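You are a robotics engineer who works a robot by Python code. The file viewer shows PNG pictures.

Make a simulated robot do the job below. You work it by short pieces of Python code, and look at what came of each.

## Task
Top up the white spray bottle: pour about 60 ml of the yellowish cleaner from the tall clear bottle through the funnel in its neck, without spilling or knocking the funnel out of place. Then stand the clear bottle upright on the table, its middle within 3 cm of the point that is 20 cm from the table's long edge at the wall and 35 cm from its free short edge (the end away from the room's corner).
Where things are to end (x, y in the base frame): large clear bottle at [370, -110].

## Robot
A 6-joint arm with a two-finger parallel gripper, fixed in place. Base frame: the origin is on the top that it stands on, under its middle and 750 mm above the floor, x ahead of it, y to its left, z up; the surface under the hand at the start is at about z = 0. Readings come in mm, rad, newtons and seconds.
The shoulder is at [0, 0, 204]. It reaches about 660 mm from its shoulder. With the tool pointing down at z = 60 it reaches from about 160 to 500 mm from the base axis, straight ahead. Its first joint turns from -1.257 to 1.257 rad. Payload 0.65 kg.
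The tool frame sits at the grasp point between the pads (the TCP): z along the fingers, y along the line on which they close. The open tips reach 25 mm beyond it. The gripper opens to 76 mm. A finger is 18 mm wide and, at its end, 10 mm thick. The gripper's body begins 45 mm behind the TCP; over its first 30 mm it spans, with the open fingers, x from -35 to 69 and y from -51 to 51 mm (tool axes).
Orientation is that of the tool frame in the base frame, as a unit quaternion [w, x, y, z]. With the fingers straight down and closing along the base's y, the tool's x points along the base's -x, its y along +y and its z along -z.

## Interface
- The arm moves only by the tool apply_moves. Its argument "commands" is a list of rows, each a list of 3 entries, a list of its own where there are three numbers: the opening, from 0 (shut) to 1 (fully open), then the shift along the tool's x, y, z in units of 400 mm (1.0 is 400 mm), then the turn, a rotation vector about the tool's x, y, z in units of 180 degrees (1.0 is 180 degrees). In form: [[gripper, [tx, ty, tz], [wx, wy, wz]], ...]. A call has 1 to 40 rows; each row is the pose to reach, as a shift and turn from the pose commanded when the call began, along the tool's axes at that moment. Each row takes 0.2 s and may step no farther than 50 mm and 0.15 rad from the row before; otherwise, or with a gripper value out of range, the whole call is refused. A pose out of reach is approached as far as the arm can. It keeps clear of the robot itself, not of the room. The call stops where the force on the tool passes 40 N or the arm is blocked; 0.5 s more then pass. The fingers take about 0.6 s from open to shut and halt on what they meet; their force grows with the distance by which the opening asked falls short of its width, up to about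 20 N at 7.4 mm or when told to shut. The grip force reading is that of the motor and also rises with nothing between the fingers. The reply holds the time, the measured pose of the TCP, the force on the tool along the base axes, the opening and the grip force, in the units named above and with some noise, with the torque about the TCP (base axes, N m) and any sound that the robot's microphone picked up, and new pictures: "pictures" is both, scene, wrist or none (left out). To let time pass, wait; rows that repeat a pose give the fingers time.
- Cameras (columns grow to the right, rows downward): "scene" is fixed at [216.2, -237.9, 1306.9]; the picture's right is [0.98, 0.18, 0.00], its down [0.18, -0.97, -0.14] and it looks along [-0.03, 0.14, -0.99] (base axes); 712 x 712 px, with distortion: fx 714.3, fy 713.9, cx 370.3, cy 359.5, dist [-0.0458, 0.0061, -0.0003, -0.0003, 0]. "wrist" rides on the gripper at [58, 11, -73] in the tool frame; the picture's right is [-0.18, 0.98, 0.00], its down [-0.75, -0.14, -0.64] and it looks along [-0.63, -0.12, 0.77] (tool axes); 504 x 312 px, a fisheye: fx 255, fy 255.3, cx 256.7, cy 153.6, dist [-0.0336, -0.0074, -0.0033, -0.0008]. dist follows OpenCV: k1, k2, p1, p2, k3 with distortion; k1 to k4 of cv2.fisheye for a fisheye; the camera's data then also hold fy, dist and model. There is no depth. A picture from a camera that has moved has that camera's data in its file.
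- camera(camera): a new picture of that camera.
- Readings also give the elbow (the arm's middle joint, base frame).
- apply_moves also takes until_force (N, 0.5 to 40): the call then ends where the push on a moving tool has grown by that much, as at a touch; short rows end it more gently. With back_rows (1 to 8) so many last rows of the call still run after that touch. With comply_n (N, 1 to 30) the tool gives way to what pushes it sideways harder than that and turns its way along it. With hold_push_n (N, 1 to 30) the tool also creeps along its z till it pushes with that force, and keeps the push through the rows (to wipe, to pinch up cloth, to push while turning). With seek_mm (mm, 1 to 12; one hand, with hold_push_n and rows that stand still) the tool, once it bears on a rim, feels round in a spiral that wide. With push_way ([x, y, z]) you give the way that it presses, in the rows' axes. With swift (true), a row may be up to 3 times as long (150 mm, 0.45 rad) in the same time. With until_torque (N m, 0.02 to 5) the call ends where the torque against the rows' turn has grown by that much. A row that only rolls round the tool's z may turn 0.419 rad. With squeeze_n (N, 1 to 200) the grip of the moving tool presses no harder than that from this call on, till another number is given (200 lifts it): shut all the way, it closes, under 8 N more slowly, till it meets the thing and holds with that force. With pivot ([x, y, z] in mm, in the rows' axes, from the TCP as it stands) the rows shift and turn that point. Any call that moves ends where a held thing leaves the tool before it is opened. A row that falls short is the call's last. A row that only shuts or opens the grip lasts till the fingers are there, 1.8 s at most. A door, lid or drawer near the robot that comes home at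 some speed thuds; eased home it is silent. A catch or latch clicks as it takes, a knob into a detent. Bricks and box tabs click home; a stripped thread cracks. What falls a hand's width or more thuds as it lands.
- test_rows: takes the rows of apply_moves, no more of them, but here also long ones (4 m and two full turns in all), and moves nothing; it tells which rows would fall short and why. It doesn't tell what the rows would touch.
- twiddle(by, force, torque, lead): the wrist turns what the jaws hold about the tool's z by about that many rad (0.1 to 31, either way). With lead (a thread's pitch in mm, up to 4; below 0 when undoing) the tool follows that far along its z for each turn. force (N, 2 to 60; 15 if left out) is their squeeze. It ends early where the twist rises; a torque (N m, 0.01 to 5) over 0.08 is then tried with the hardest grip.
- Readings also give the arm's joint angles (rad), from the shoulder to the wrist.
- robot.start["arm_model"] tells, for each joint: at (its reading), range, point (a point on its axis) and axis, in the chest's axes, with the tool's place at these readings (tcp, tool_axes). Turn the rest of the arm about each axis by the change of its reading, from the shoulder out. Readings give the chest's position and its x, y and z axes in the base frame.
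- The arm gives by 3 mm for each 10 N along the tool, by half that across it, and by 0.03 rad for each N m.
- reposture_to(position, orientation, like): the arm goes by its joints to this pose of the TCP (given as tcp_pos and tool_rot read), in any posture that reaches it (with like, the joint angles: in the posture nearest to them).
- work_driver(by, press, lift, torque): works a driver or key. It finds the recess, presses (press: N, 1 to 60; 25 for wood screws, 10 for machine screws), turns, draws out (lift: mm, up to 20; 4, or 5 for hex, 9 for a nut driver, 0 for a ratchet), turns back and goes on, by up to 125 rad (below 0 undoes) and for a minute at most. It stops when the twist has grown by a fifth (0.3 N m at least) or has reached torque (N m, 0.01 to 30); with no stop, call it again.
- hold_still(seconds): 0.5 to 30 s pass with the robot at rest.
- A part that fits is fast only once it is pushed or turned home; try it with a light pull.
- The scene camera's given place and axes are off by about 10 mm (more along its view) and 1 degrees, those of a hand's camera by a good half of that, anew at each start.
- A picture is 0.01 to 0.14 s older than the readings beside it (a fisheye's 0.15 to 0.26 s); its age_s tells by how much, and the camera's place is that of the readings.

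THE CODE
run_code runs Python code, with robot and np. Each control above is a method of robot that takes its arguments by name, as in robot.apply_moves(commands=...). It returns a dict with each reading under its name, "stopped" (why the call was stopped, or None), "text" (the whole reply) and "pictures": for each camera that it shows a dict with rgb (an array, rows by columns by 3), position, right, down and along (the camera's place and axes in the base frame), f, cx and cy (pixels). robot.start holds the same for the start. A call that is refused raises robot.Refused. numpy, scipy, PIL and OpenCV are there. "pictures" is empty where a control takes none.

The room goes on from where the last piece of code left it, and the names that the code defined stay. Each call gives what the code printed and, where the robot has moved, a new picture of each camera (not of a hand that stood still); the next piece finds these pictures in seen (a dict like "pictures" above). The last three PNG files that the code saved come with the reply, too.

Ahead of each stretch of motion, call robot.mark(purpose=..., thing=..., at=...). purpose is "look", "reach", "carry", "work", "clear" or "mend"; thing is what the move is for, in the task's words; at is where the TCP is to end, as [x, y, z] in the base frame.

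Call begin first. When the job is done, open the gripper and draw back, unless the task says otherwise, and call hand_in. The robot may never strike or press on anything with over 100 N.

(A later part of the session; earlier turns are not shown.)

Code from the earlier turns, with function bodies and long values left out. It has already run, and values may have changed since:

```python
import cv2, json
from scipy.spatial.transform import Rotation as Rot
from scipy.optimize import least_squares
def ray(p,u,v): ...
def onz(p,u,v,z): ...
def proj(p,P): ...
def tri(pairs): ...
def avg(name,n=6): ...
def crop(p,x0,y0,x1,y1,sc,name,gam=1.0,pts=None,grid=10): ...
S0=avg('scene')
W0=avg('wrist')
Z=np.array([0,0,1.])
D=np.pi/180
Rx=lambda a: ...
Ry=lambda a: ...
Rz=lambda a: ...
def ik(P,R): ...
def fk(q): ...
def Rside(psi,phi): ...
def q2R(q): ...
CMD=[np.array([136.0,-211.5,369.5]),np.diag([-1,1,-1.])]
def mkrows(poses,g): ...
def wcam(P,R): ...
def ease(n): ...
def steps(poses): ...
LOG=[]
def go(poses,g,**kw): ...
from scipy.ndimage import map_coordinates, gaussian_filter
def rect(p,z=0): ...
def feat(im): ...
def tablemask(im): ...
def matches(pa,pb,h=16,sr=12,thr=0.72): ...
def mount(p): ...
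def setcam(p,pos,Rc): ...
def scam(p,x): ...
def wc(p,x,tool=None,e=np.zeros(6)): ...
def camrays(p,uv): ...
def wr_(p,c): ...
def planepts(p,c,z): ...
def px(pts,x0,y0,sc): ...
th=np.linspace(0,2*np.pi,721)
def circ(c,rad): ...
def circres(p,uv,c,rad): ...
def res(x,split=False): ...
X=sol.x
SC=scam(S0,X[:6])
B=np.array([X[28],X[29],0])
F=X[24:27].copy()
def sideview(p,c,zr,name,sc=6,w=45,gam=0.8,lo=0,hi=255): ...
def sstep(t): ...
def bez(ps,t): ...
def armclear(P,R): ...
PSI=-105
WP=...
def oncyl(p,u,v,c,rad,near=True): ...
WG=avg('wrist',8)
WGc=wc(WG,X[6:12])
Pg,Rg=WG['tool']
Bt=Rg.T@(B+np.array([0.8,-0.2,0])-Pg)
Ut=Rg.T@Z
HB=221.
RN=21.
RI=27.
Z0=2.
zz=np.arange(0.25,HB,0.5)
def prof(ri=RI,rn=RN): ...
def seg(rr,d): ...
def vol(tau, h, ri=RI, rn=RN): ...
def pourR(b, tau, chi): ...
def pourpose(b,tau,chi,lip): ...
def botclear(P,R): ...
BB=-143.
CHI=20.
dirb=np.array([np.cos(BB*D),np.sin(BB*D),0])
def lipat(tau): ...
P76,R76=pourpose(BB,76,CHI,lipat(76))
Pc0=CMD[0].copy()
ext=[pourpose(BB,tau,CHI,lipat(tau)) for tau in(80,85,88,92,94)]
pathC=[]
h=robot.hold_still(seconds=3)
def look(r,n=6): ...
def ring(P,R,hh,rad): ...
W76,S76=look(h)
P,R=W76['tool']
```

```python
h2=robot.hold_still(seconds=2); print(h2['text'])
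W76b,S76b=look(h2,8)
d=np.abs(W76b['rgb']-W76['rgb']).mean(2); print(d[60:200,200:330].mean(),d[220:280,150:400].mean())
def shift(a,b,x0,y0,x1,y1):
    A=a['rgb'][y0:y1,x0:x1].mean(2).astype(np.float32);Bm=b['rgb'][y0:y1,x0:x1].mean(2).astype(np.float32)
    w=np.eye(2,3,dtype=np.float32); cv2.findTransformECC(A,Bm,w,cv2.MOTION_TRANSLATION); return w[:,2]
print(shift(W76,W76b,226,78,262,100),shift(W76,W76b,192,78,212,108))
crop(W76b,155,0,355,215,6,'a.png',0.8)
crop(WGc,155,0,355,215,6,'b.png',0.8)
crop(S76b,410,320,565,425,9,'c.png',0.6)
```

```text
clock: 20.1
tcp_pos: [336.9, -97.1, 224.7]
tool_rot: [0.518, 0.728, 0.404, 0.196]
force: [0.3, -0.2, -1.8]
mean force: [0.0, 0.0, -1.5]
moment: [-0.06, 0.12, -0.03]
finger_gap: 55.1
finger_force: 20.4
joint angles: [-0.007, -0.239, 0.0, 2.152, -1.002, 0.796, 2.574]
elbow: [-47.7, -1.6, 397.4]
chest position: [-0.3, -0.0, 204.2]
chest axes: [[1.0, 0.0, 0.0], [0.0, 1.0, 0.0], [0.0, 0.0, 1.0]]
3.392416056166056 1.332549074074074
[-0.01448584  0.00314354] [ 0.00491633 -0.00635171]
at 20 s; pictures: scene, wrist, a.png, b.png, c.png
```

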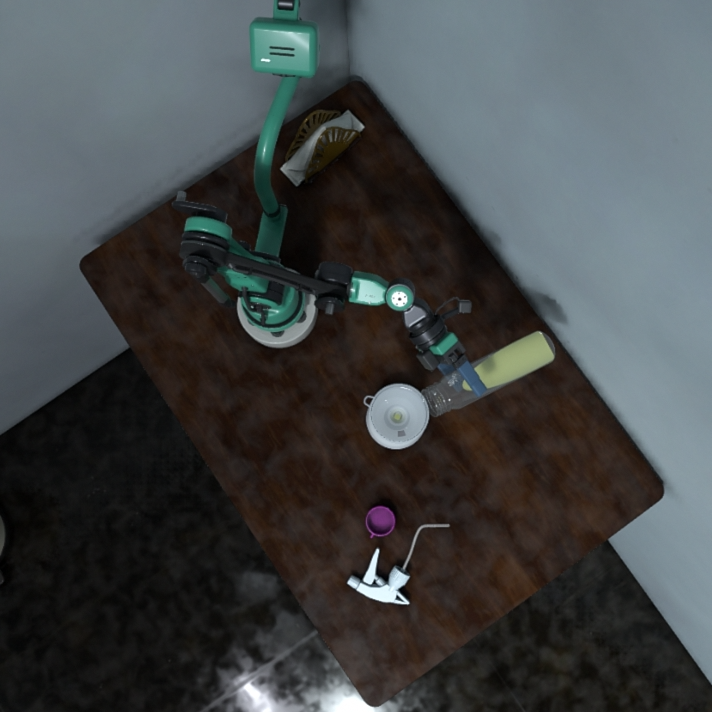

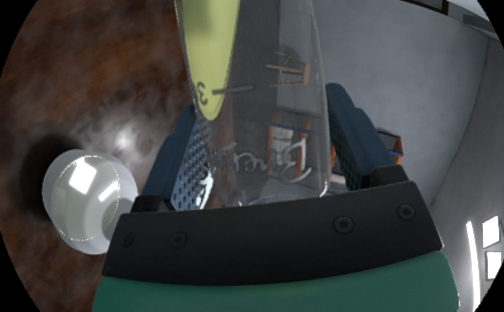

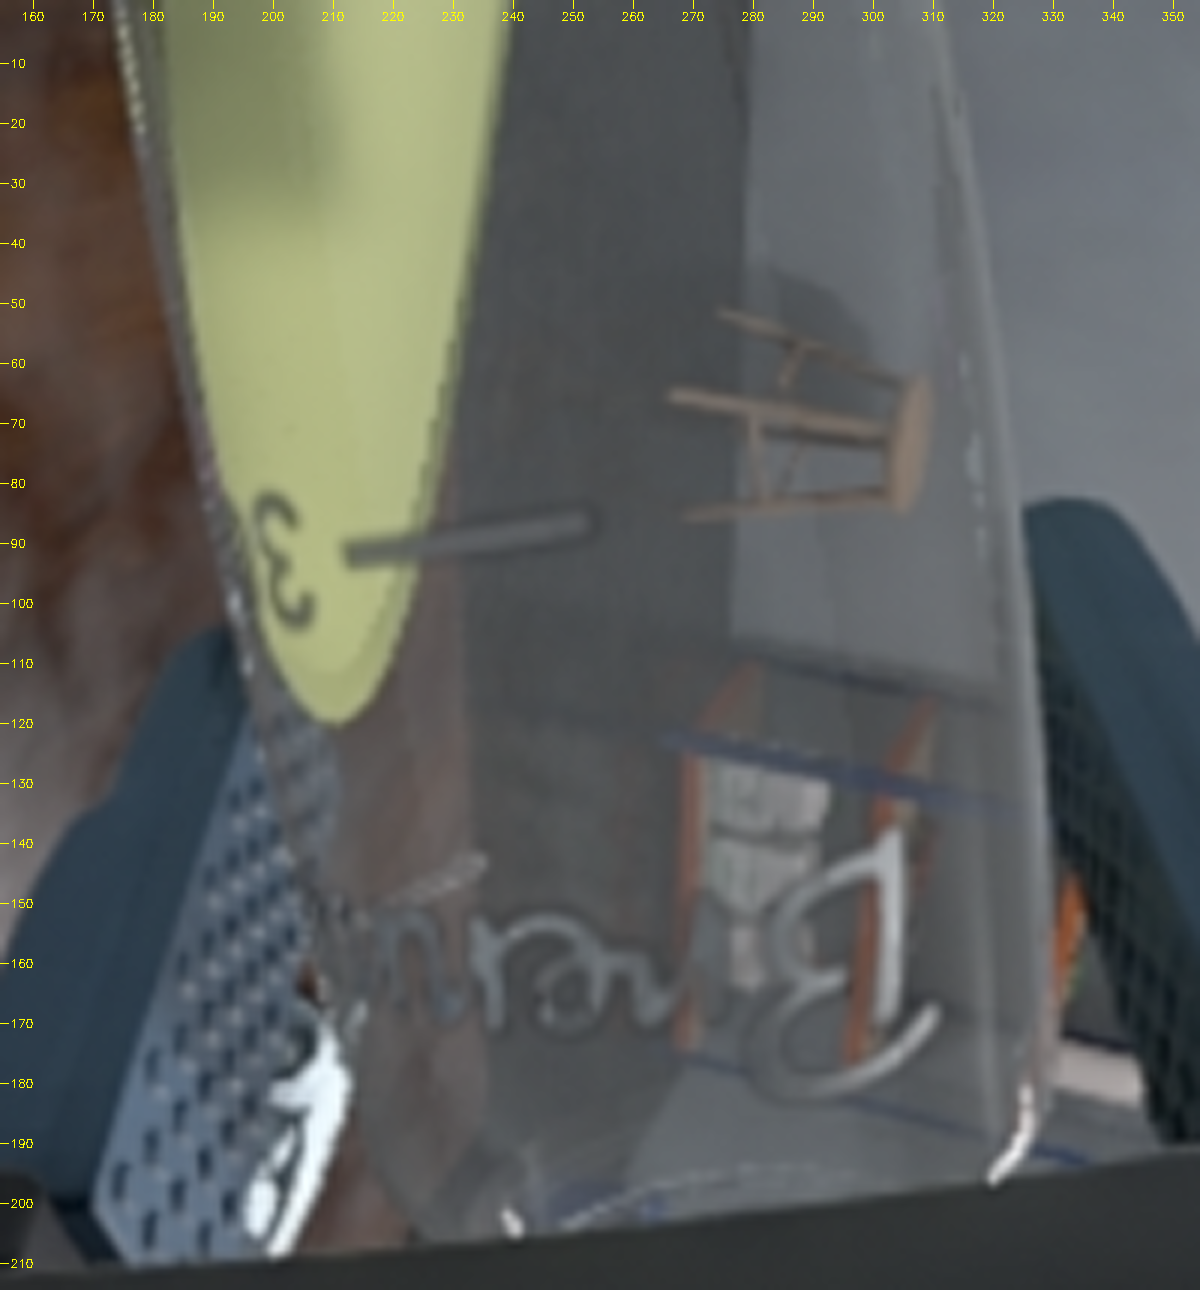

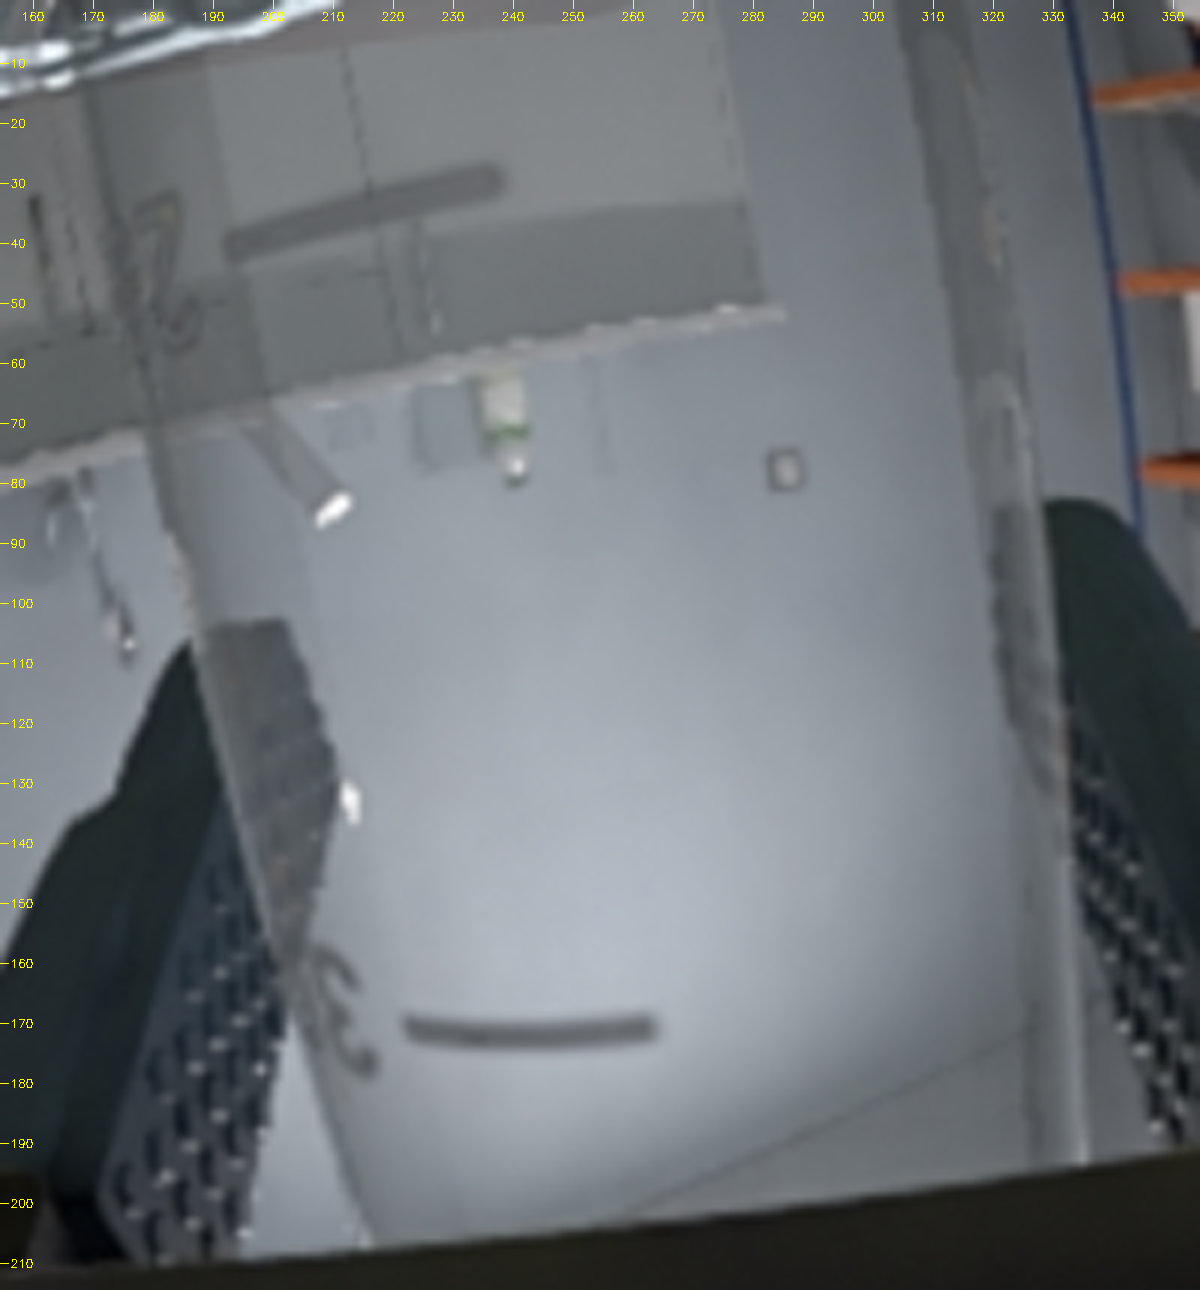

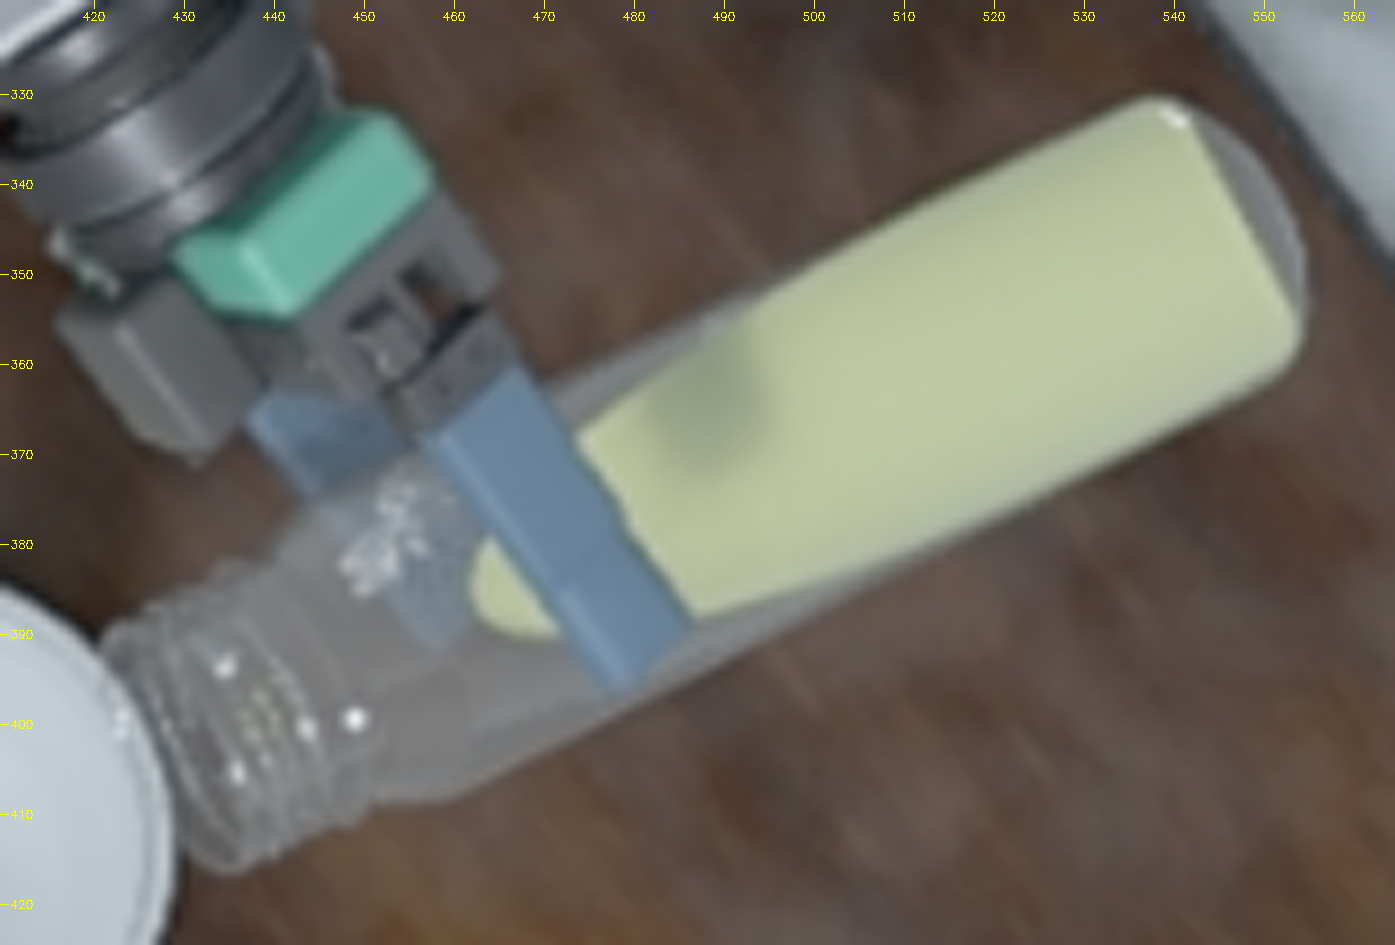

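```python
def qrel(rr): q=np.array(rr['joint angles']); q[3]-=q[1]; return q
def capP(rr,d):
    q=qrel(rr); _,_,_,_,w=fk(q); ax=(Rz(-q[0])@Rx(q[4]))[:,1]; return w-d*ax
capobs=[(LOG[0],px([(821,567)],425,290,8)[0]),(LOG[1],px([(1060,482)],330,290,5)[0]),(LOG[2],px([(978,541)],330,310,5)[0]),(h,px([(313,64)],355,290,7)[0])]
for rr,uv in capobs: print((fk(qrel(rr))[0]-rr['tcp_pos']).round(1),(proj(SC,capP(rr,22))[0]-uv).round(1))
silG=px([(80,80),(105,220),(140,410),(165,520),(195,640),(225,790),(262,915),(300,1030),(335,1130),(375,1235),(965,0),(998,160),(1025,360),(1043,500),(1060,660),(1072,800),(1083,1000),(1089,1150)],155,0,6)
sil7=px([(113,0),(137,135),(160,270),(183,390),(205,500),(228,610),(262,755),(285,860),(303,930),(942,0),(975,160),(1000,310),(1018,450),(1032,600),(1045,760),(1053,900),(1057,1010)],155,0,6)
silS=px([(560,378),(700,308),(850,237),(1000,162),(1120,103),(470,795),(600,730),(750,658),(900,578),(1100,472),(1260,388)],410,320,9)
mkG=px([(410,1026),(652,1027)],155,0,6); mk7=px([(352,554),(588,523)],155,0,6)
botS=px([(1230,133),(1280,190),(1307,260)],410,320,9)
def axdist(p,uv,f,u):
    d=wr_(p,camrays(p,uv)); n=np.cross(d,u); n/=np.linalg.norm(n,axis=1)[:,None]; return np.abs(n@(p['position']-f))
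def oncyl2(p,uv,f,u,rad):
    out=[]
    for d in wr_(p,camrays(p,uv)):
        o=p['position']-f; dp=d-(d@u)*u; op=o-(o@u)*u; a=dp@dp;b=2*op@dp;c=op@op-rad**2
        t=(-b-np.sqrt(max(b*b-4*a*c,0)))/2/a; out.append((o+t*d)@u)
    return np.array(out)
def seat(y,ro=28.):
    u=Rot.from_rotvec([0,y[3]*D,y[4]*D]).apply(Ut); g=Bt+132*Ut+np.array(y[:3]); return g-132*u,u
I=wc(W0,X[6:12],tool=(np.zeros(3),np.eye(3)))
fG=least_squares(lambda y:np.concatenate([axdist(I,silG,*seat([0,*y[:4]]))-y[4],[(y[4]-28)*3]]),[0,0,0,0,28.]); print('grasp',fG.x.round(2),np.abs(fG.fun).max())
f0,u0=seat([0,*fG.x[:4]]); hm=oncyl2(I,mkG,f0,u0,28); print('mark',hm,oncyl2(I,px([(232,247),(497,180)],155,0,6),f0,u0,28))
f7=least_squares(lambda y:np.concatenate([axdist(I,sil7,*seat(y))-28,oncyl2(I,mk7,*seat(y),28)-hm]),np.zeros(5)); print('now',f7.x.round(2),np.abs(f7.fun).max())
f1,u1=seat(f7.x); print(f1,u1,'tilt',np.arccos((R@u1)[2])/D)
print(axdist(S76b,silS,P+R@f1,R@u1).round(1))
BtG,UtG=Bt.copy(),Ut.copy()
def ring2(f,u,hh,rad,n=12):
    a=np.cross(u,[1,0,0.01]); a/=np.linalg.norm(a); c=np.cross(u,a)
    return f+hh*u+rad*(np.cos(th[::n])[:,None]*a+np.sin(th[::n])[:,None]*c)
crop(S76b,410,320,565,425,9,'c.png',0.6,np.vstack([proj(S76b,ring2(P+R@f1,R@u1,z,rad)) for z,rad in ((0,28),(178,28),(221,22.5))]))
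```

```text
[-0.8  0.2  1.2] [ 0.3 -0.9]
[-0.5 -0.3 -0. ] [ 0.2 -0.7]
[-1.1 -1.   0.1] [ 0.5 -0.5]
[-0.3 -0.5  0.1] [-0.5 -1.4]
grasp [-0.22  2.2   0.4  -0.74 27.99] 0.6760754546200687
mark [134.62758827 134.6226423 ] [90.7880168  90.86845626]
now [21.8  -0.45 16.68 -0.99  0.13] 0.290742433803878
[145.91863041   0.27532927  61.80462856] [-0.95151016 -0.00226916 -0.30760894] tilt 75.90483976730712
[29.2 29.9 30.1 30.9 31.5 28.2 28.  28.1 27.  25.7 24.7]
at 20 s; pictures: c.png
```

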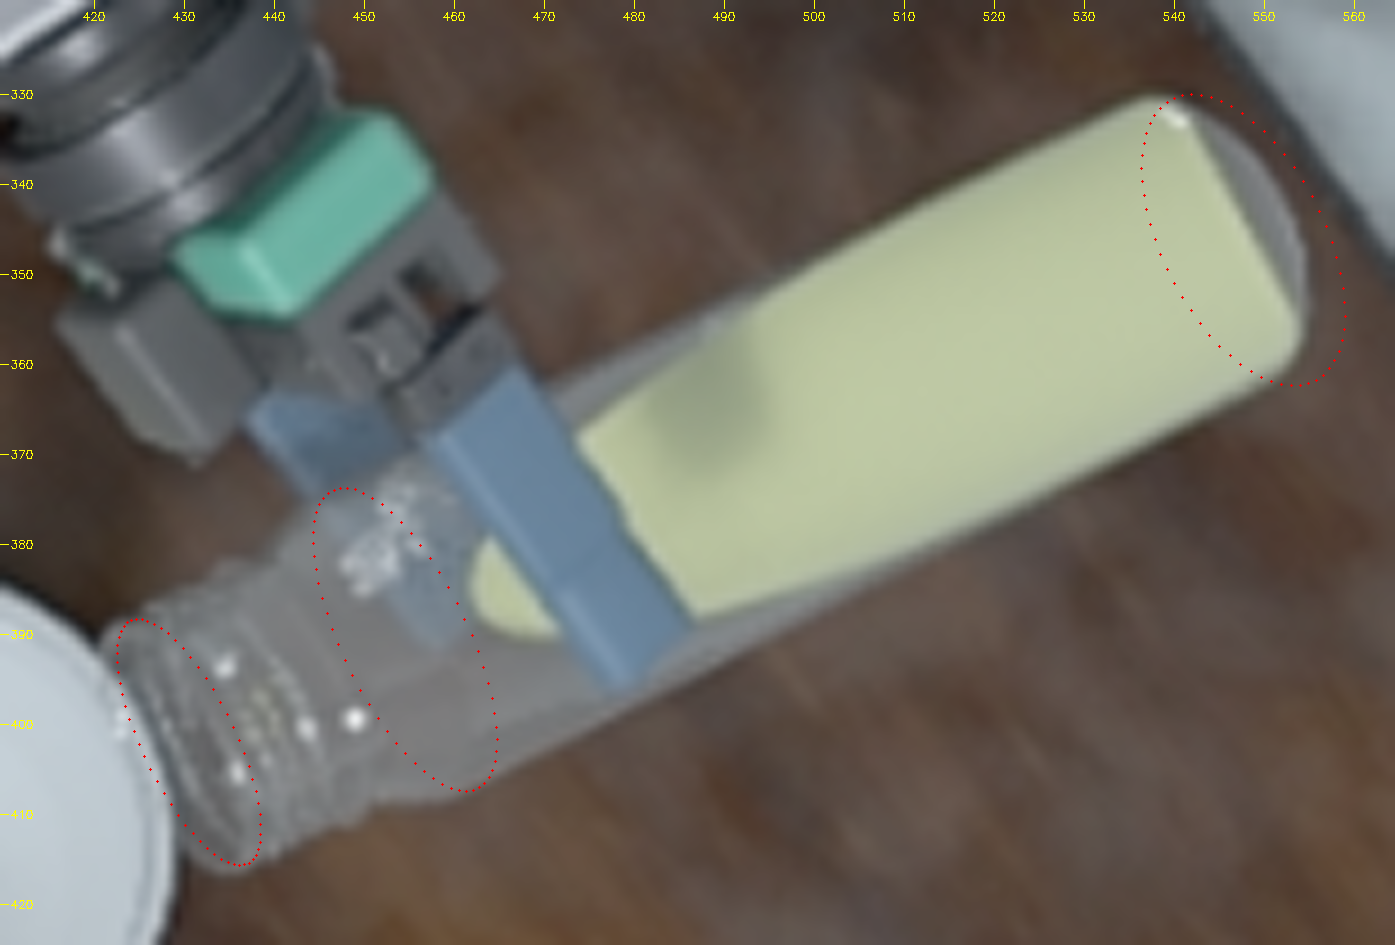

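```python
def surf(f,u,lev,ri,z0):
    # outline of a level surface in the cylinder; lev = world z
    a=np.cross(u,Z); a/=np.linalg.norm(a); c=np.cross(a,u)  # c points up
    ang=np.linspace(0,2*np.pi,1441)+np.pi/2; rim=ri*(np.cos(ang)[:,None]*a+np.sin(ang)[:,None]*c)
    hh=(lev-f[2]-rim[:,2])/u[2]; return (f+rim+hh[:,None]*u)[hh>=z0],a,c
def curveres(p,uv,pts):
    q=proj(p,pts); out=[]
    for u_ in np.array(uv):
        i=np.argmin(((q[:-1]-u_)**2).sum(1)); t=q[i+1]-q[i]; t/=np.linalg.norm(t); d=u_-q[i]; out.append(d[0]*t[1]-d[1]*t[0])
    return np.array(out)
def chord(f,u,lev,z0):
    a=np.cross(u,Z); a/=np.linalg.norm(a); c=np.cross(a,u); y=(lev-f[2]-z0*u[2])/c[2]
    return f+z0*u+y*c+np.linspace(-30,30,61)[:,None]*a
def volw(f,u,lev,ri,z0,rn=21):
    rr=np.interp(zz,[0,z0,z0+.01,z0+2,178,186,192,HB],[0,0,ri-2,ri,ri,ri-2.5,rn,rn]); y=(lev-f[2]-zz*u[2])/np.sqrt(1-u[2]**2)
    return seg(rr,y+rr).sum()*.5/1000
lqS=px([(470,585),(580,433),(750,305),(700,615),(900,565),(492,537),(520,634)],410,320,9); chS=px([(1195,128),(1245,225),(1293,315)],410,320,9)
lqW=px([(333,723),(270,665),(400,660),(428,570),(455,430),(480,260),(512,30)],155,0,6)
mthS=px([(103,645),(225,872),(170,835)],410,320,9)
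silP=px([(628,130),(640,215),(660,330),(682,440),(896,70),(913,190),(926,310),(936,420)],0,0,3)
mkP=[(234,94.5),(258,91.5)]; mkP2=[(219,17),(244,10.5)]; mkG2=px([(232,247),(497,180)],155,0,6)
def res2(x,split=False):
    o=res(x[:42],True); y=x[42:]; Sx=scam(S0,x[:6]); Ix=wc(W0,x[6:12],tool=(np.zeros(3),np.eye(3)))
    ro,lev,z0,dcap,h3,h2_,hb=y[5:12]; ri=x[31]
    Rw=Rot.from_rotvec(y[12:15]*D).as_matrix()@R; Pw=P+y[15:18]
    f,u=seat(y[:5]); fw,uw=Pw+Rw@f,Rw@u; Wx=wc(W0,x[6:12],tool=(Pw,Rw))
    o['cap']=np.concatenate([proj(Sx,capP(rr,dcap))[0]-uv for rr,uv in capobs])/0.6
    o['sil7']=(axdist(Ix,sil7,f,u)-ro)/0.25; o['silS']=(axdist(Sx,silS,fw,uw)-ro)/0.6
    o['mk7']=(oncyl2(Ix,mk7,f,u,ro)-h3)/0.3
    fg,ug=seat([0,*y[18:22]])
    o['silG']=(axdist(Ix,silG,fg,ug)-ro)/0.3; o['mkG']=np.concatenate([oncyl2(Ix,mkG,fg,ug,ro)-h3,oncyl2(Ix,mkG2,fg,ug,ro)-h2_])/0.4
    Bx=np.array([x[28],x[29],0]); wp=wc(WP,x[6:12],e=np.r_[y[22:25],0,0,0])
    o['P']=np.concatenate([axdist(wp,silP,Bx,Z)-ro,oncyl2(wp,mkP,Bx,Z,ro)-h3,oncyl2(wp,mkP2,Bx,Z,ro)-h2_])/0.5
    sf=surf(fw,uw,lev,ri,z0)[0]
    o['lqS']=np.concatenate([curveres(Sx,lqS,sf),curveres(Sx,chS,chord(fw,uw,lev,z0))])/0.6; o['lqW']=curveres(Wx,lqW,sf)/1.0
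    o['ends']=np.concatenate([curveres(Sx,botS,ring2(fw,uw,0,ro-2,1)),curveres(Sx,mthS,ring2(fw,uw,hb,22.8,1))])/0.8
    o['p2']=np.concatenate([y[12:15]/0.15,y[15:18]/0.8,y[22:25]/0.8,[y[18]/0.7,y[19]/1.5,y[20]/0.5,y[21]/0.5,(hb-221)/1.5,(z0-2)/1.5,(f+150*u)[1]/0.5]])
    return o if split else np.concatenate(list(o.values()))
y0=np.r_[f7.x,28.3,200,2,22,133,91,221,np.zeros(13)]
fw,uw=P+R@f1,R@u1; y0[6]=fw[2]+150*uw[2]-27*np.sqrt(1-uw[2]**2)
sol2=least_squares(res2,np.r_[X,y0],loss='soft_l1',max_nfev=40); X2=sol2.x; sd=np.sqrt(np.diag(np.linalg.inv(sol2.jac.T@sol2.jac)))
for n,a,b in [('scene',0,6),('wrist',6,12),('funnel',24,28),('liq',28,32),('seat',42,47),('ro lev z0 dcap h3 h2 hb',47,54),('e',54,60),('g',60,67)]: print(n,X2[a:b].round(2),sd[a:b].round(2))
for k,v in res2(X2,True).items(): print(k,np.sqrt(np.mean(v**2)).round(2), v.round(1) if len(v)<20 else '')
y=X2[42:]; Rw=Rot.from_rotvec(y[12:15]*D).as_matrix()@R; Pw=P+y[15:18]; f,u=seat(y[:5]); fw,uw=Pw+Rw@f,Rw@u
print('tilt',np.arccos(uw[2])/D,'V tilted',volw(fw,uw,y[6],X2[31],y[7]),'V upright',np.pi*X2[31]**2*(X2[30]-y[7])/1000,f,u)
```

```text
scene [ 5.    0.25  6.23 -0.36  0.1  -0.61] [3.05 3.95 2.19 0.19 0.14 0.14]
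wrist [ 2.53 -2.34 -7.63  0.2  -0.42 -0.71] [0.69 0.4  0.82 0.16 0.18 0.2 ]
funnel [ 250.7  -166.7   199.46   46.95] [0.52 0.64 0.83 0.24]
liq [ 406.29 -290.29   48.37   27.17] [0.77 0.96 0.8  0.22]
seat [21.43 -0.43 14.71 -0.27 -0.13] [0.5  0.22 0.8  0.31 0.27]
ro lev z0 dcap h3 h2 hb [ 27.96 192.86   1.79  22.22 133.18  90.16 222.08] [0.2  0.92 0.86 1.67 0.76 0.67 1.17]
e [ 0.01  0.21  0.09 -0.33 -0.5  -0.04] [0.15 0.28 0.18 0.67 0.73 0.79]
g [-0.2  -0.11  0.12 -0.72  2.48  2.92  0.48] [0.22 0.78 0.43 0.29 0.95 1.61 0.46]
m0 0.36 
mA 1.02 
fun 0.99 
liq 0.74 [-0.9 -1.2 -0.7 -0.8 -0.1 -0.7 -0.2 -0.7 -1.1 -1.7 -0.1  0.7 -0.4 -0.4 -0.1  0.6  0.4  0.2]
tube 0.46 [-0.8 -0.   0.3 -0.3  0.7  0.2]
base 0.6 [ 0.3  0.5  0.3  0.   0.4 -1.6 -0.2 -0.2  0.   0.3 -0.8]
tips 0.32 [ 0.3 -0.3 -0.3 -0.4]
fing 0.71 [-0.5  0.9  0.9 -1.2 -0.5  0.3  0.8 -0.3 -0.3  0.9 -0.3 -0.8]
fp 0.9 [-1.4 -0.6  0.4]
prior 0.81 
cap 0.42 [ 0.3  0.4 -0.2 -0.5  0.4 -0.4 -0.5 -0.5]
sil7 0.61 [-0.1 -0.6 -0.2 -0.1  0.1  0.4  0.4  1.2  1.2 -1.3 -0.   0.7  0.7  0.2  0.1 -0.2 -0.5]
silS 1.01 [ 0.6  1.   0.4  0.8  0.8  0.7  1.   2.2  1.4  0.4 -0.1]
mk7 0.34 [-0.5 -0.1]
silG 0.99 [-0.9 -0.7  0.1  0.1 -0.2  1.6  0.9 -0.2 -1.4 -3.2 -0.4  0.2 -0.5 -0.4 -0.3 -0.1 -0.2  0.2]
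mkG 0.72 [ 1.   1.  -0.3 -0.1]
P 1.12 [-2.9 -1.3 -0.1  0.6  0.1 -0.4 -1.1 -1.5 -0.3 -0.6  0.5  0.1]
lqS 0.8 [-0.5  0.1  0.5 -1.2  1.6 -0.9 -0.9 -0.4  0.1  0.2]
lqW 1.29 [-1.3 -0.2  2.   2.   1.3  0.6  0.4]
ends 0.92 [ 1.5  1.   1.1 -0.4  0.4 -0.6]
p2 1.34 [ 0.1  1.4  0.6 -0.4 -0.6 -0.1  3.1  3.6  0.6 -0.3 -0.1  0.2 -1.4  0.7 -0.1  0.1]
tilt 75.75783355291836 V tilted 113.42276913429612 V upright 107.98594892904774 [146.04330845  -0.26374312  58.26008997] [-0.95529337  0.00199042 -0.29565286]
at 20 s; pictures: none, as the robot has not moved
```

```python
X=X2[:42].copy(); F=X[24:27].copy(); Bt,Ut=f.copy(),u.copy(); HB=221.5; RI=27.15; Z0=1.8
# keep pourR consistent with the new axis
Rg=Rg@Rot.align_vectors([UtG],[Ut])[0].as_matrix(); print(Rg@Ut)
def lipof(P,R):
    u=R@Ut; c=Z-u*u[2]; c/=np.linalg.norm(c); return P+R@(Bt+HB*Ut)-RN*c
print('lip now',lipof(P,R)-F)
def handclear(P,R):
    pts=[[x,y,z] for x in(-22,22) for y in np.linspace(-52,52,9) for z in(-45,-60,-80)]+[[-36,y,z] for y in(-18,0,18) for z in(-45,-75)]+[[x,-43,z] for x in(-9,9) for z in np.linspace(-45,25,8)]
    p=P+np.array(pts)@R.T; rr=np.hypot(*(p-F)[:,:2].T); return round(np.hypot(np.maximum(rr-47.5,0),np.maximum(p[:,2]-199.5,0)).min(),1)
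def lipat(tau): return F-dirb*np.interp(tau,[76,84],[20,10])+Z*np.interp(tau,[76,84,92],[27,18.5,16])
for tau in(76,80,84,86,88,90,92):
    Pp,Rp=pourpose(BB,tau,CHI,lipat(tau)); print(tau,Pp.round(),ik(Pp,Rp).round(2),armclear(Pp,Rp),handclear(Pp,Rp),botclear(Pp,Rp),[round(vol(tau,hh,RI)) for hh in(0,1,2,3)])
lip0=lipof(*CMD); tau0=np.arccos((CMD[1]@Ut)[2])/D; print(tau0)
path1=[pourpose(BB,tau0+(84-tau0)*t,CHI,lip0+(lipat(84)-lip0)*t) for t in ease(9)]
print(steps(path1),[botclear(*p)[0] for p in path1])
```

```text
[-0. -0.  1.]
lip now [37.97354922 18.9536454  16.5521858 ]
76 [ 315. -104.  235.] [ 0.03 -0.43  0.    2.45 -0.98  0.76  2.54] [177. 284. 148. 126.  24.  26.] 26.8 (np.float64(15.5), 166) [303, 311, 319, 327]
80 [ 310. -107.  236.] [ 0.06 -0.48  0.    2.48 -0.96  0.7   2.58] [180. 295. 153. 122.  21.  23.] 23.9 (np.float64(12.1), 177) [228, 238, 249, 259]
84 [ 305. -111.  236.] [ 0.1  -0.53  0.    2.52 -0.94  0.64  2.62] [183. 307. 158. 119.  18.  21.] 20.9 (np.float64(8.7), 188) [140, 150, 161, 171]
86 [ 305. -111.  238.] [ 0.11 -0.54  0.    2.53 -0.94  0.62  2.64] [185. 310. 160. 119.  19.  22.] 21.6 (np.float64(9.6), 195) [98, 107, 117, 127]
88 [ 304. -112.  240.] [ 0.12 -0.56  0.    2.53 -0.93  0.6   2.67] [186. 313. 162. 118.  19.  23.] 22.3 (np.float64(10.5), 202) [59, 67, 76, 86]
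90 [ 303. -112.  241.] [ 0.13 -0.58  0.    2.54 -0.93  0.57  2.69] [187. 317. 163. 118.  19.  23.] 22.9 (np.float64(11.3), 209) [26, 33, 41, 49]
92 [ 303. -113.  243.] [ 0.14 -0.59  0.    2.55 -0.93  0.55  2.72] [188. 320. 165. 117.  19.  24.] 23.5 (np.float64(12.1), 210) [6, 9, 14, 20]
75.79671591481507
(np.float64(5.4), 0.021) [np.float64(13.4), np.float64(12.8), np.float64(12.0), np.float64(10.8), np.float64(10.5), np.float64(11.0), np.float64(10.0), np.float64(9.2), np.float64(8.7)]
at 20 s; pictures: none, as the robot has not moved
```

```python
path1=[pourpose(BB,tau0+(84-tau0)*t**1.3,CHI,lip0+(lipat(84)-lip0)*t+Z*5*np.sin(np.pi*t)) for t in ease(10)]
print(steps(path1),[botclear(*p)[0] for p in path1])
robot.mark(purpose='work',thing='pour cleaner from the clear bottle through the funnel',at=pourpose(BB,89,CHI,lipat(89))[0].round().tolist())
r=go(path1,0.0)
def show(r,n=6,tag=''):
    W,S=look(r,n); P,R=W['tool']; print('tilt',round(np.arccos((R@Ut)[2])/D,2),'lip',(lipof(P,R)-F).round(1))
    crop(W,20,0,360,260,4,'a'+tag+'.png',0.8,None,20)
    crop(S,360,325,545,455,8,'b'+tag+'.png',0.7,np.vstack([proj(S,ring(P,R,z,rad))[::2] for z,rad in ((0,28),(HB,22.5))]),20)
    return W,S
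W84,S84=show(r)
```

```text
(np.float64(4.9), 0.021) [np.float64(14.3), np.float64(14.8), np.float64(15.3), np.float64(15.1), np.float64(15.2), np.float64(14.9), np.float64(13.6), np.float64(11.5), np.float64(9.7), np.float64(8.7)]
t 22.3 stop None P [ 304.5 -111.6  235.1] dP [-0.6 -0.6 -1.2] dR [-0.24 -0.22 -0.13] F [-0.2, 0.6, -0.7] M [-0.08, 0.11, 0.02] gap 55.2 19.7 q [0.098, -0.522, 0.0, 2.004, -0.946, 0.642, 2.62]
tilt 84.03 lip [ 7.2  5.5 17.4]
at 23 s; pictures: scene, wrist, a.png, b.png
```

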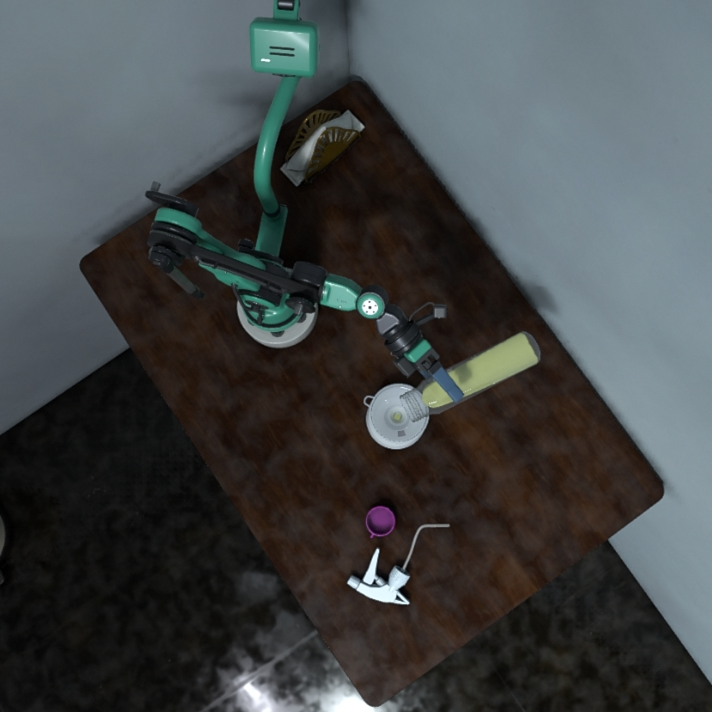

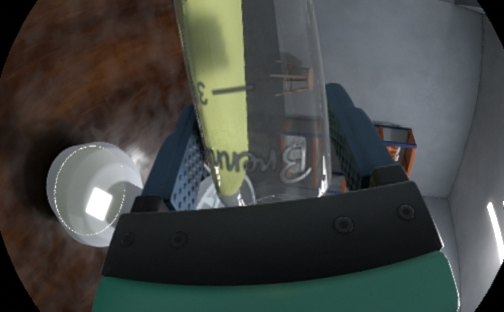

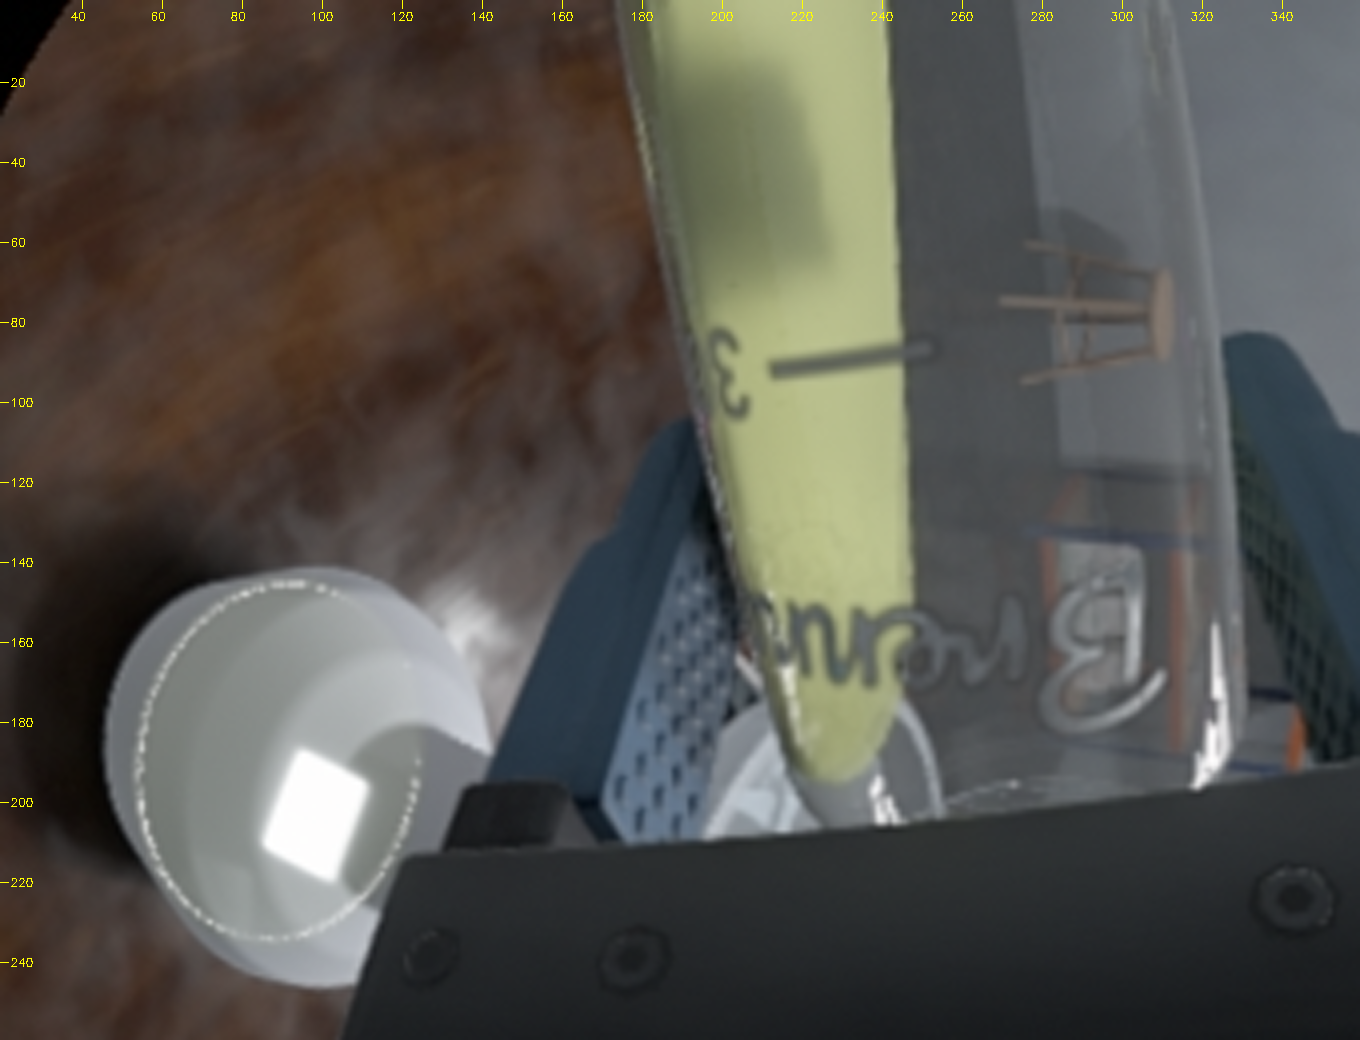

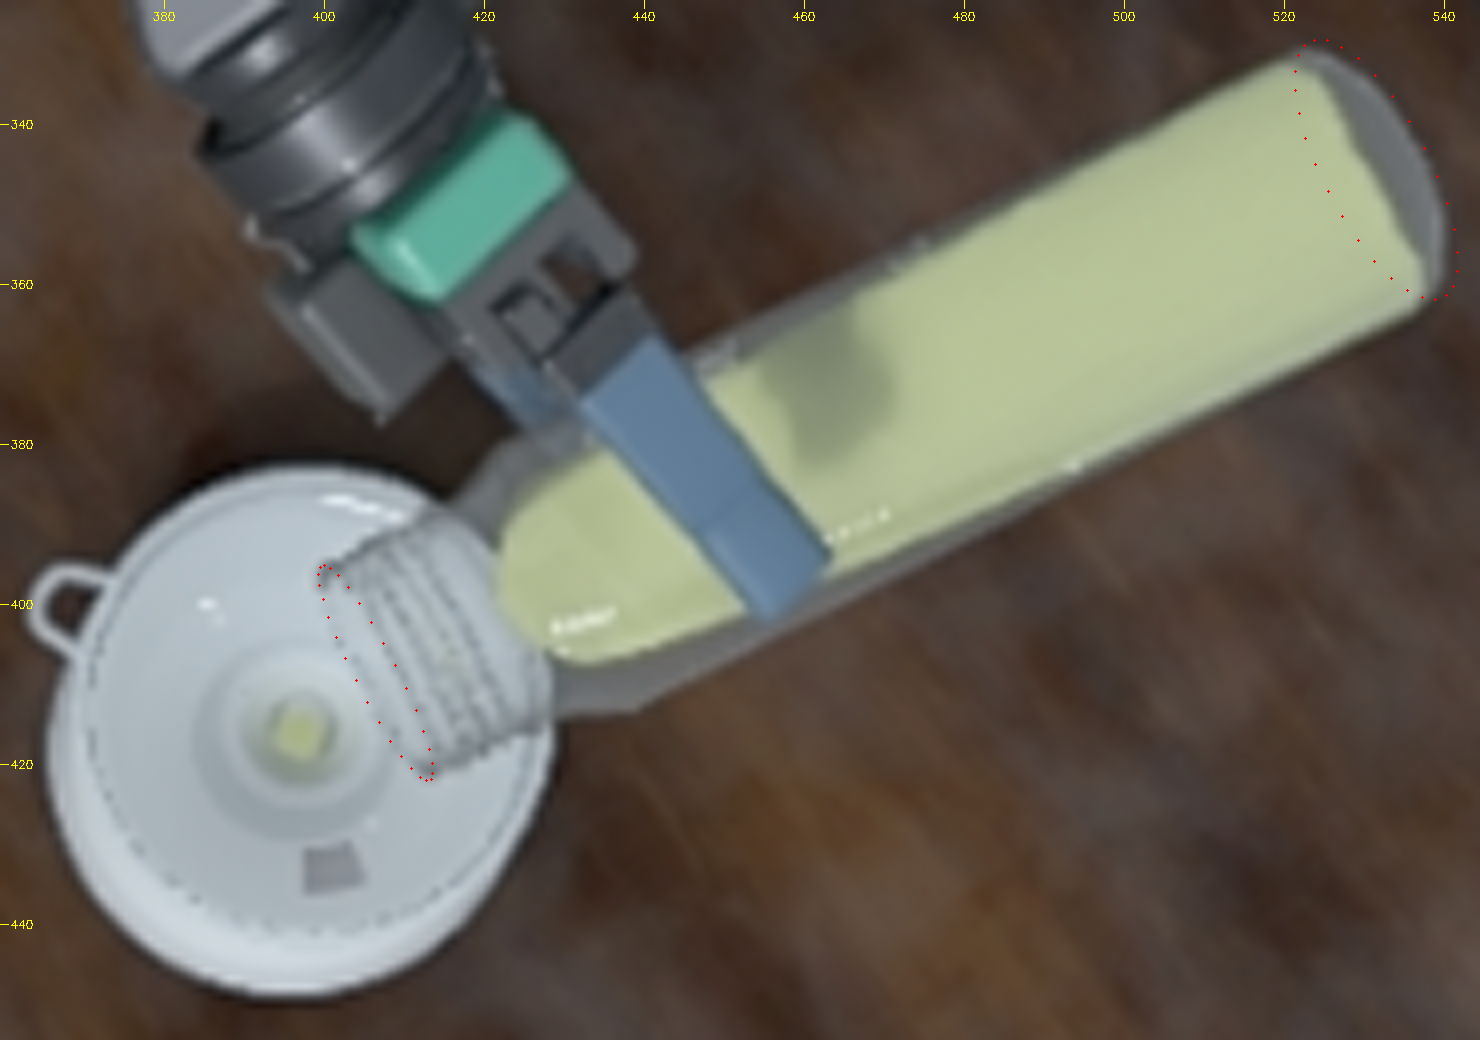

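```python
def yel(im): return ((im[...,1]+im[...,0])/2-im[...,2])
def gaugeW(W,P,R):
    Wc=wc(W,X[6:12],tool=(P,R)); fw,uw=P+R@Bt,R@Ut; Y=yel(W['rgb']); G=W['rgb'][...,1]; uv=[]
    for v in list(range(4,76,3))+list(range(104,134,3)):
        row=Y[v,175:270]; idx=np.where((row>25)&(G[v,175:270]>70))[0]
        if len(idx)<8: continue
        i=idx[-1]+175; g=G[v].astype(float); hi=g[i-5:i-2].mean(); lo=g[i+3:i+6].mean()
        uv.append((i-2.5+np.clip((g[i-2:i+3]-lo)/(hi-lo),0,1).sum(),v))
    if len(uv)<3: return None
    lv=[]
    for d in wr_(Wc,camrays(Wc,uv)):
        o=Wc['position']-fw; dp=d-(d@uw)*uw; op=o-(o@uw)*uw; a=dp@dp;b=2*op@dp;c=op@op-RI**2
        t=(-b+np.sqrt(max(b*b-4*a*c,0)))/2/a; lv.append((Wc['position']+t*d)[2])
    lev=np.median(lv); return round(volw(fw,uw,lev,RI,Z0),1),round(lev-lipof(P,R)[2],2),round(np.std(lv),2)
def widths(S,P,R,lev,hs):
    Sc=scam(S,X[:6]); fw,uw=P+R@Bt,R@Ut; a=np.cross(uw,Z); a/=np.linalg.norm(a); c=np.cross(a,uw); Y=yel(S['rgb'].astype(float)); out=[]
    t=np.arange(-34,34.01,.25)
    for hh in hs:
        yy=(lev-fw[2]-hh*uw[2])/c[2]; uv=proj(Sc,fw+hh*uw+yy*c+t[:,None]*a)
        g=map_coordinates(S['rgb'][...,1].astype(float),[uv[:,1],uv[:,0]],order=1); yv=map_coordinates(Y,[uv[:,1],uv[:,0]],order=1)
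        idx=np.where((yv>0.55*yv.max())&(g>0.6*g.max()))[0]
        if yv.max()<25 or len(idx)<4: out.append(0); continue
        hi=np.median(g[idx]); lo=np.median(np.r_[g[:8],g[-8:]])*1.4
        out.append((g>(hi+lo)/2).sum()*.25)
    return np.array(out)
def gaugeS(S,P,R,V0=80):
    fw,uw=P+R@Bt,R@Ut; hs=np.r_[np.arange(16,105,4.)]; lev=fw[2]+100*uw[2]-15
    w=widths(S,P,R,lev,hs)
    def mw(l): yy=(l-fw[2]-hs*uw[2])/np.sqrt(1-uw[2]**2); return 2*np.sqrt(np.maximum(RI**2-np.minimum(yy,0)**2,0))
    ls=np.arange(lev-25,lev+20,.05); l=ls[np.argmin([np.abs(mw(l)-w).sum() for l in ls])]
    return round(volw(fw,uw,l,RI,Z0),1),round(l-lipof(P,R)[2],2),np.abs(mw(l)-w).mean().round(2)
for W,S in((W76b,S76b),(W84,S84)):
    print(gaugeW(W,*W['tool']),gaugeS(S,*W['tool']))
print(gaugeW(dict(seen['wrist'],rgb=seen['wrist']['rgb'].astype(float)),*W84['tool']))
```

```text
(np.float64(109.3), np.float64(-23.43), np.float64(0.16)) (np.float64(108.1), np.float64(-23.59), np.float64(0.6))
(np.float64(100.3), np.float64(-4.24), np.float64(0.08)) (np.float64(98.5), np.float64(-4.45), np.float64(0.24))
(np.float64(100.7), np.float64(-4.19), np.float64(0.07))
at 23 s; pictures: none, as the robot has not moved
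```

```python
def tiltpath(a,b,n): return [pourpose(BB,a+(b-a)*t,CHI,lipat(a+(b-a)*t)) for t in ease(n)]
def gauge(r):
    P,R=np.array(r['tcp_pos']),q2R(r['tool_rot']); W=dict(r['pictures']['wrist']); W['rgb']=W['rgb'].astype(float); S=r['pictures']['scene']
    g=gaugeW(W,P,R),gaugeS(S,P,R); print('  clock',r['clock'],'tilt',round(np.arccos((R@Ut)[2])/D,2),[None if x is None else [float(k) for k in x] for x in g]); return g
r=go(tiltpath(84,88,14),0.0,pictures='both'); gauge(r)
W=r['pictures']['wrist']; S=r['pictures']['scene']
crop(W,20,0,360,260,4,'a.png',0.8,None,20); crop(S,360,325,545,455,8,'b.png',0.7,None,20)
```

```text
t 25.9 stop None P [ 305.  -112.4  239.5] dP [ 1.  -0.6 -0.1] dR [-0.38  0.13 -0.01] F [-0.1, 0.0, -1.8] M [-0.01, 0.09, 0.0] gap 54.8 20.5 q [0.115, -0.553, 0.0, 1.981, -0.941, 0.599, 2.665]
  clock 25.9 tilt 87.67 [[103.8, 4.17, 0.23], [92.8, 3.04, 0.36]]
at 26 s; pictures: scene, wrist, a.png, b.png
```

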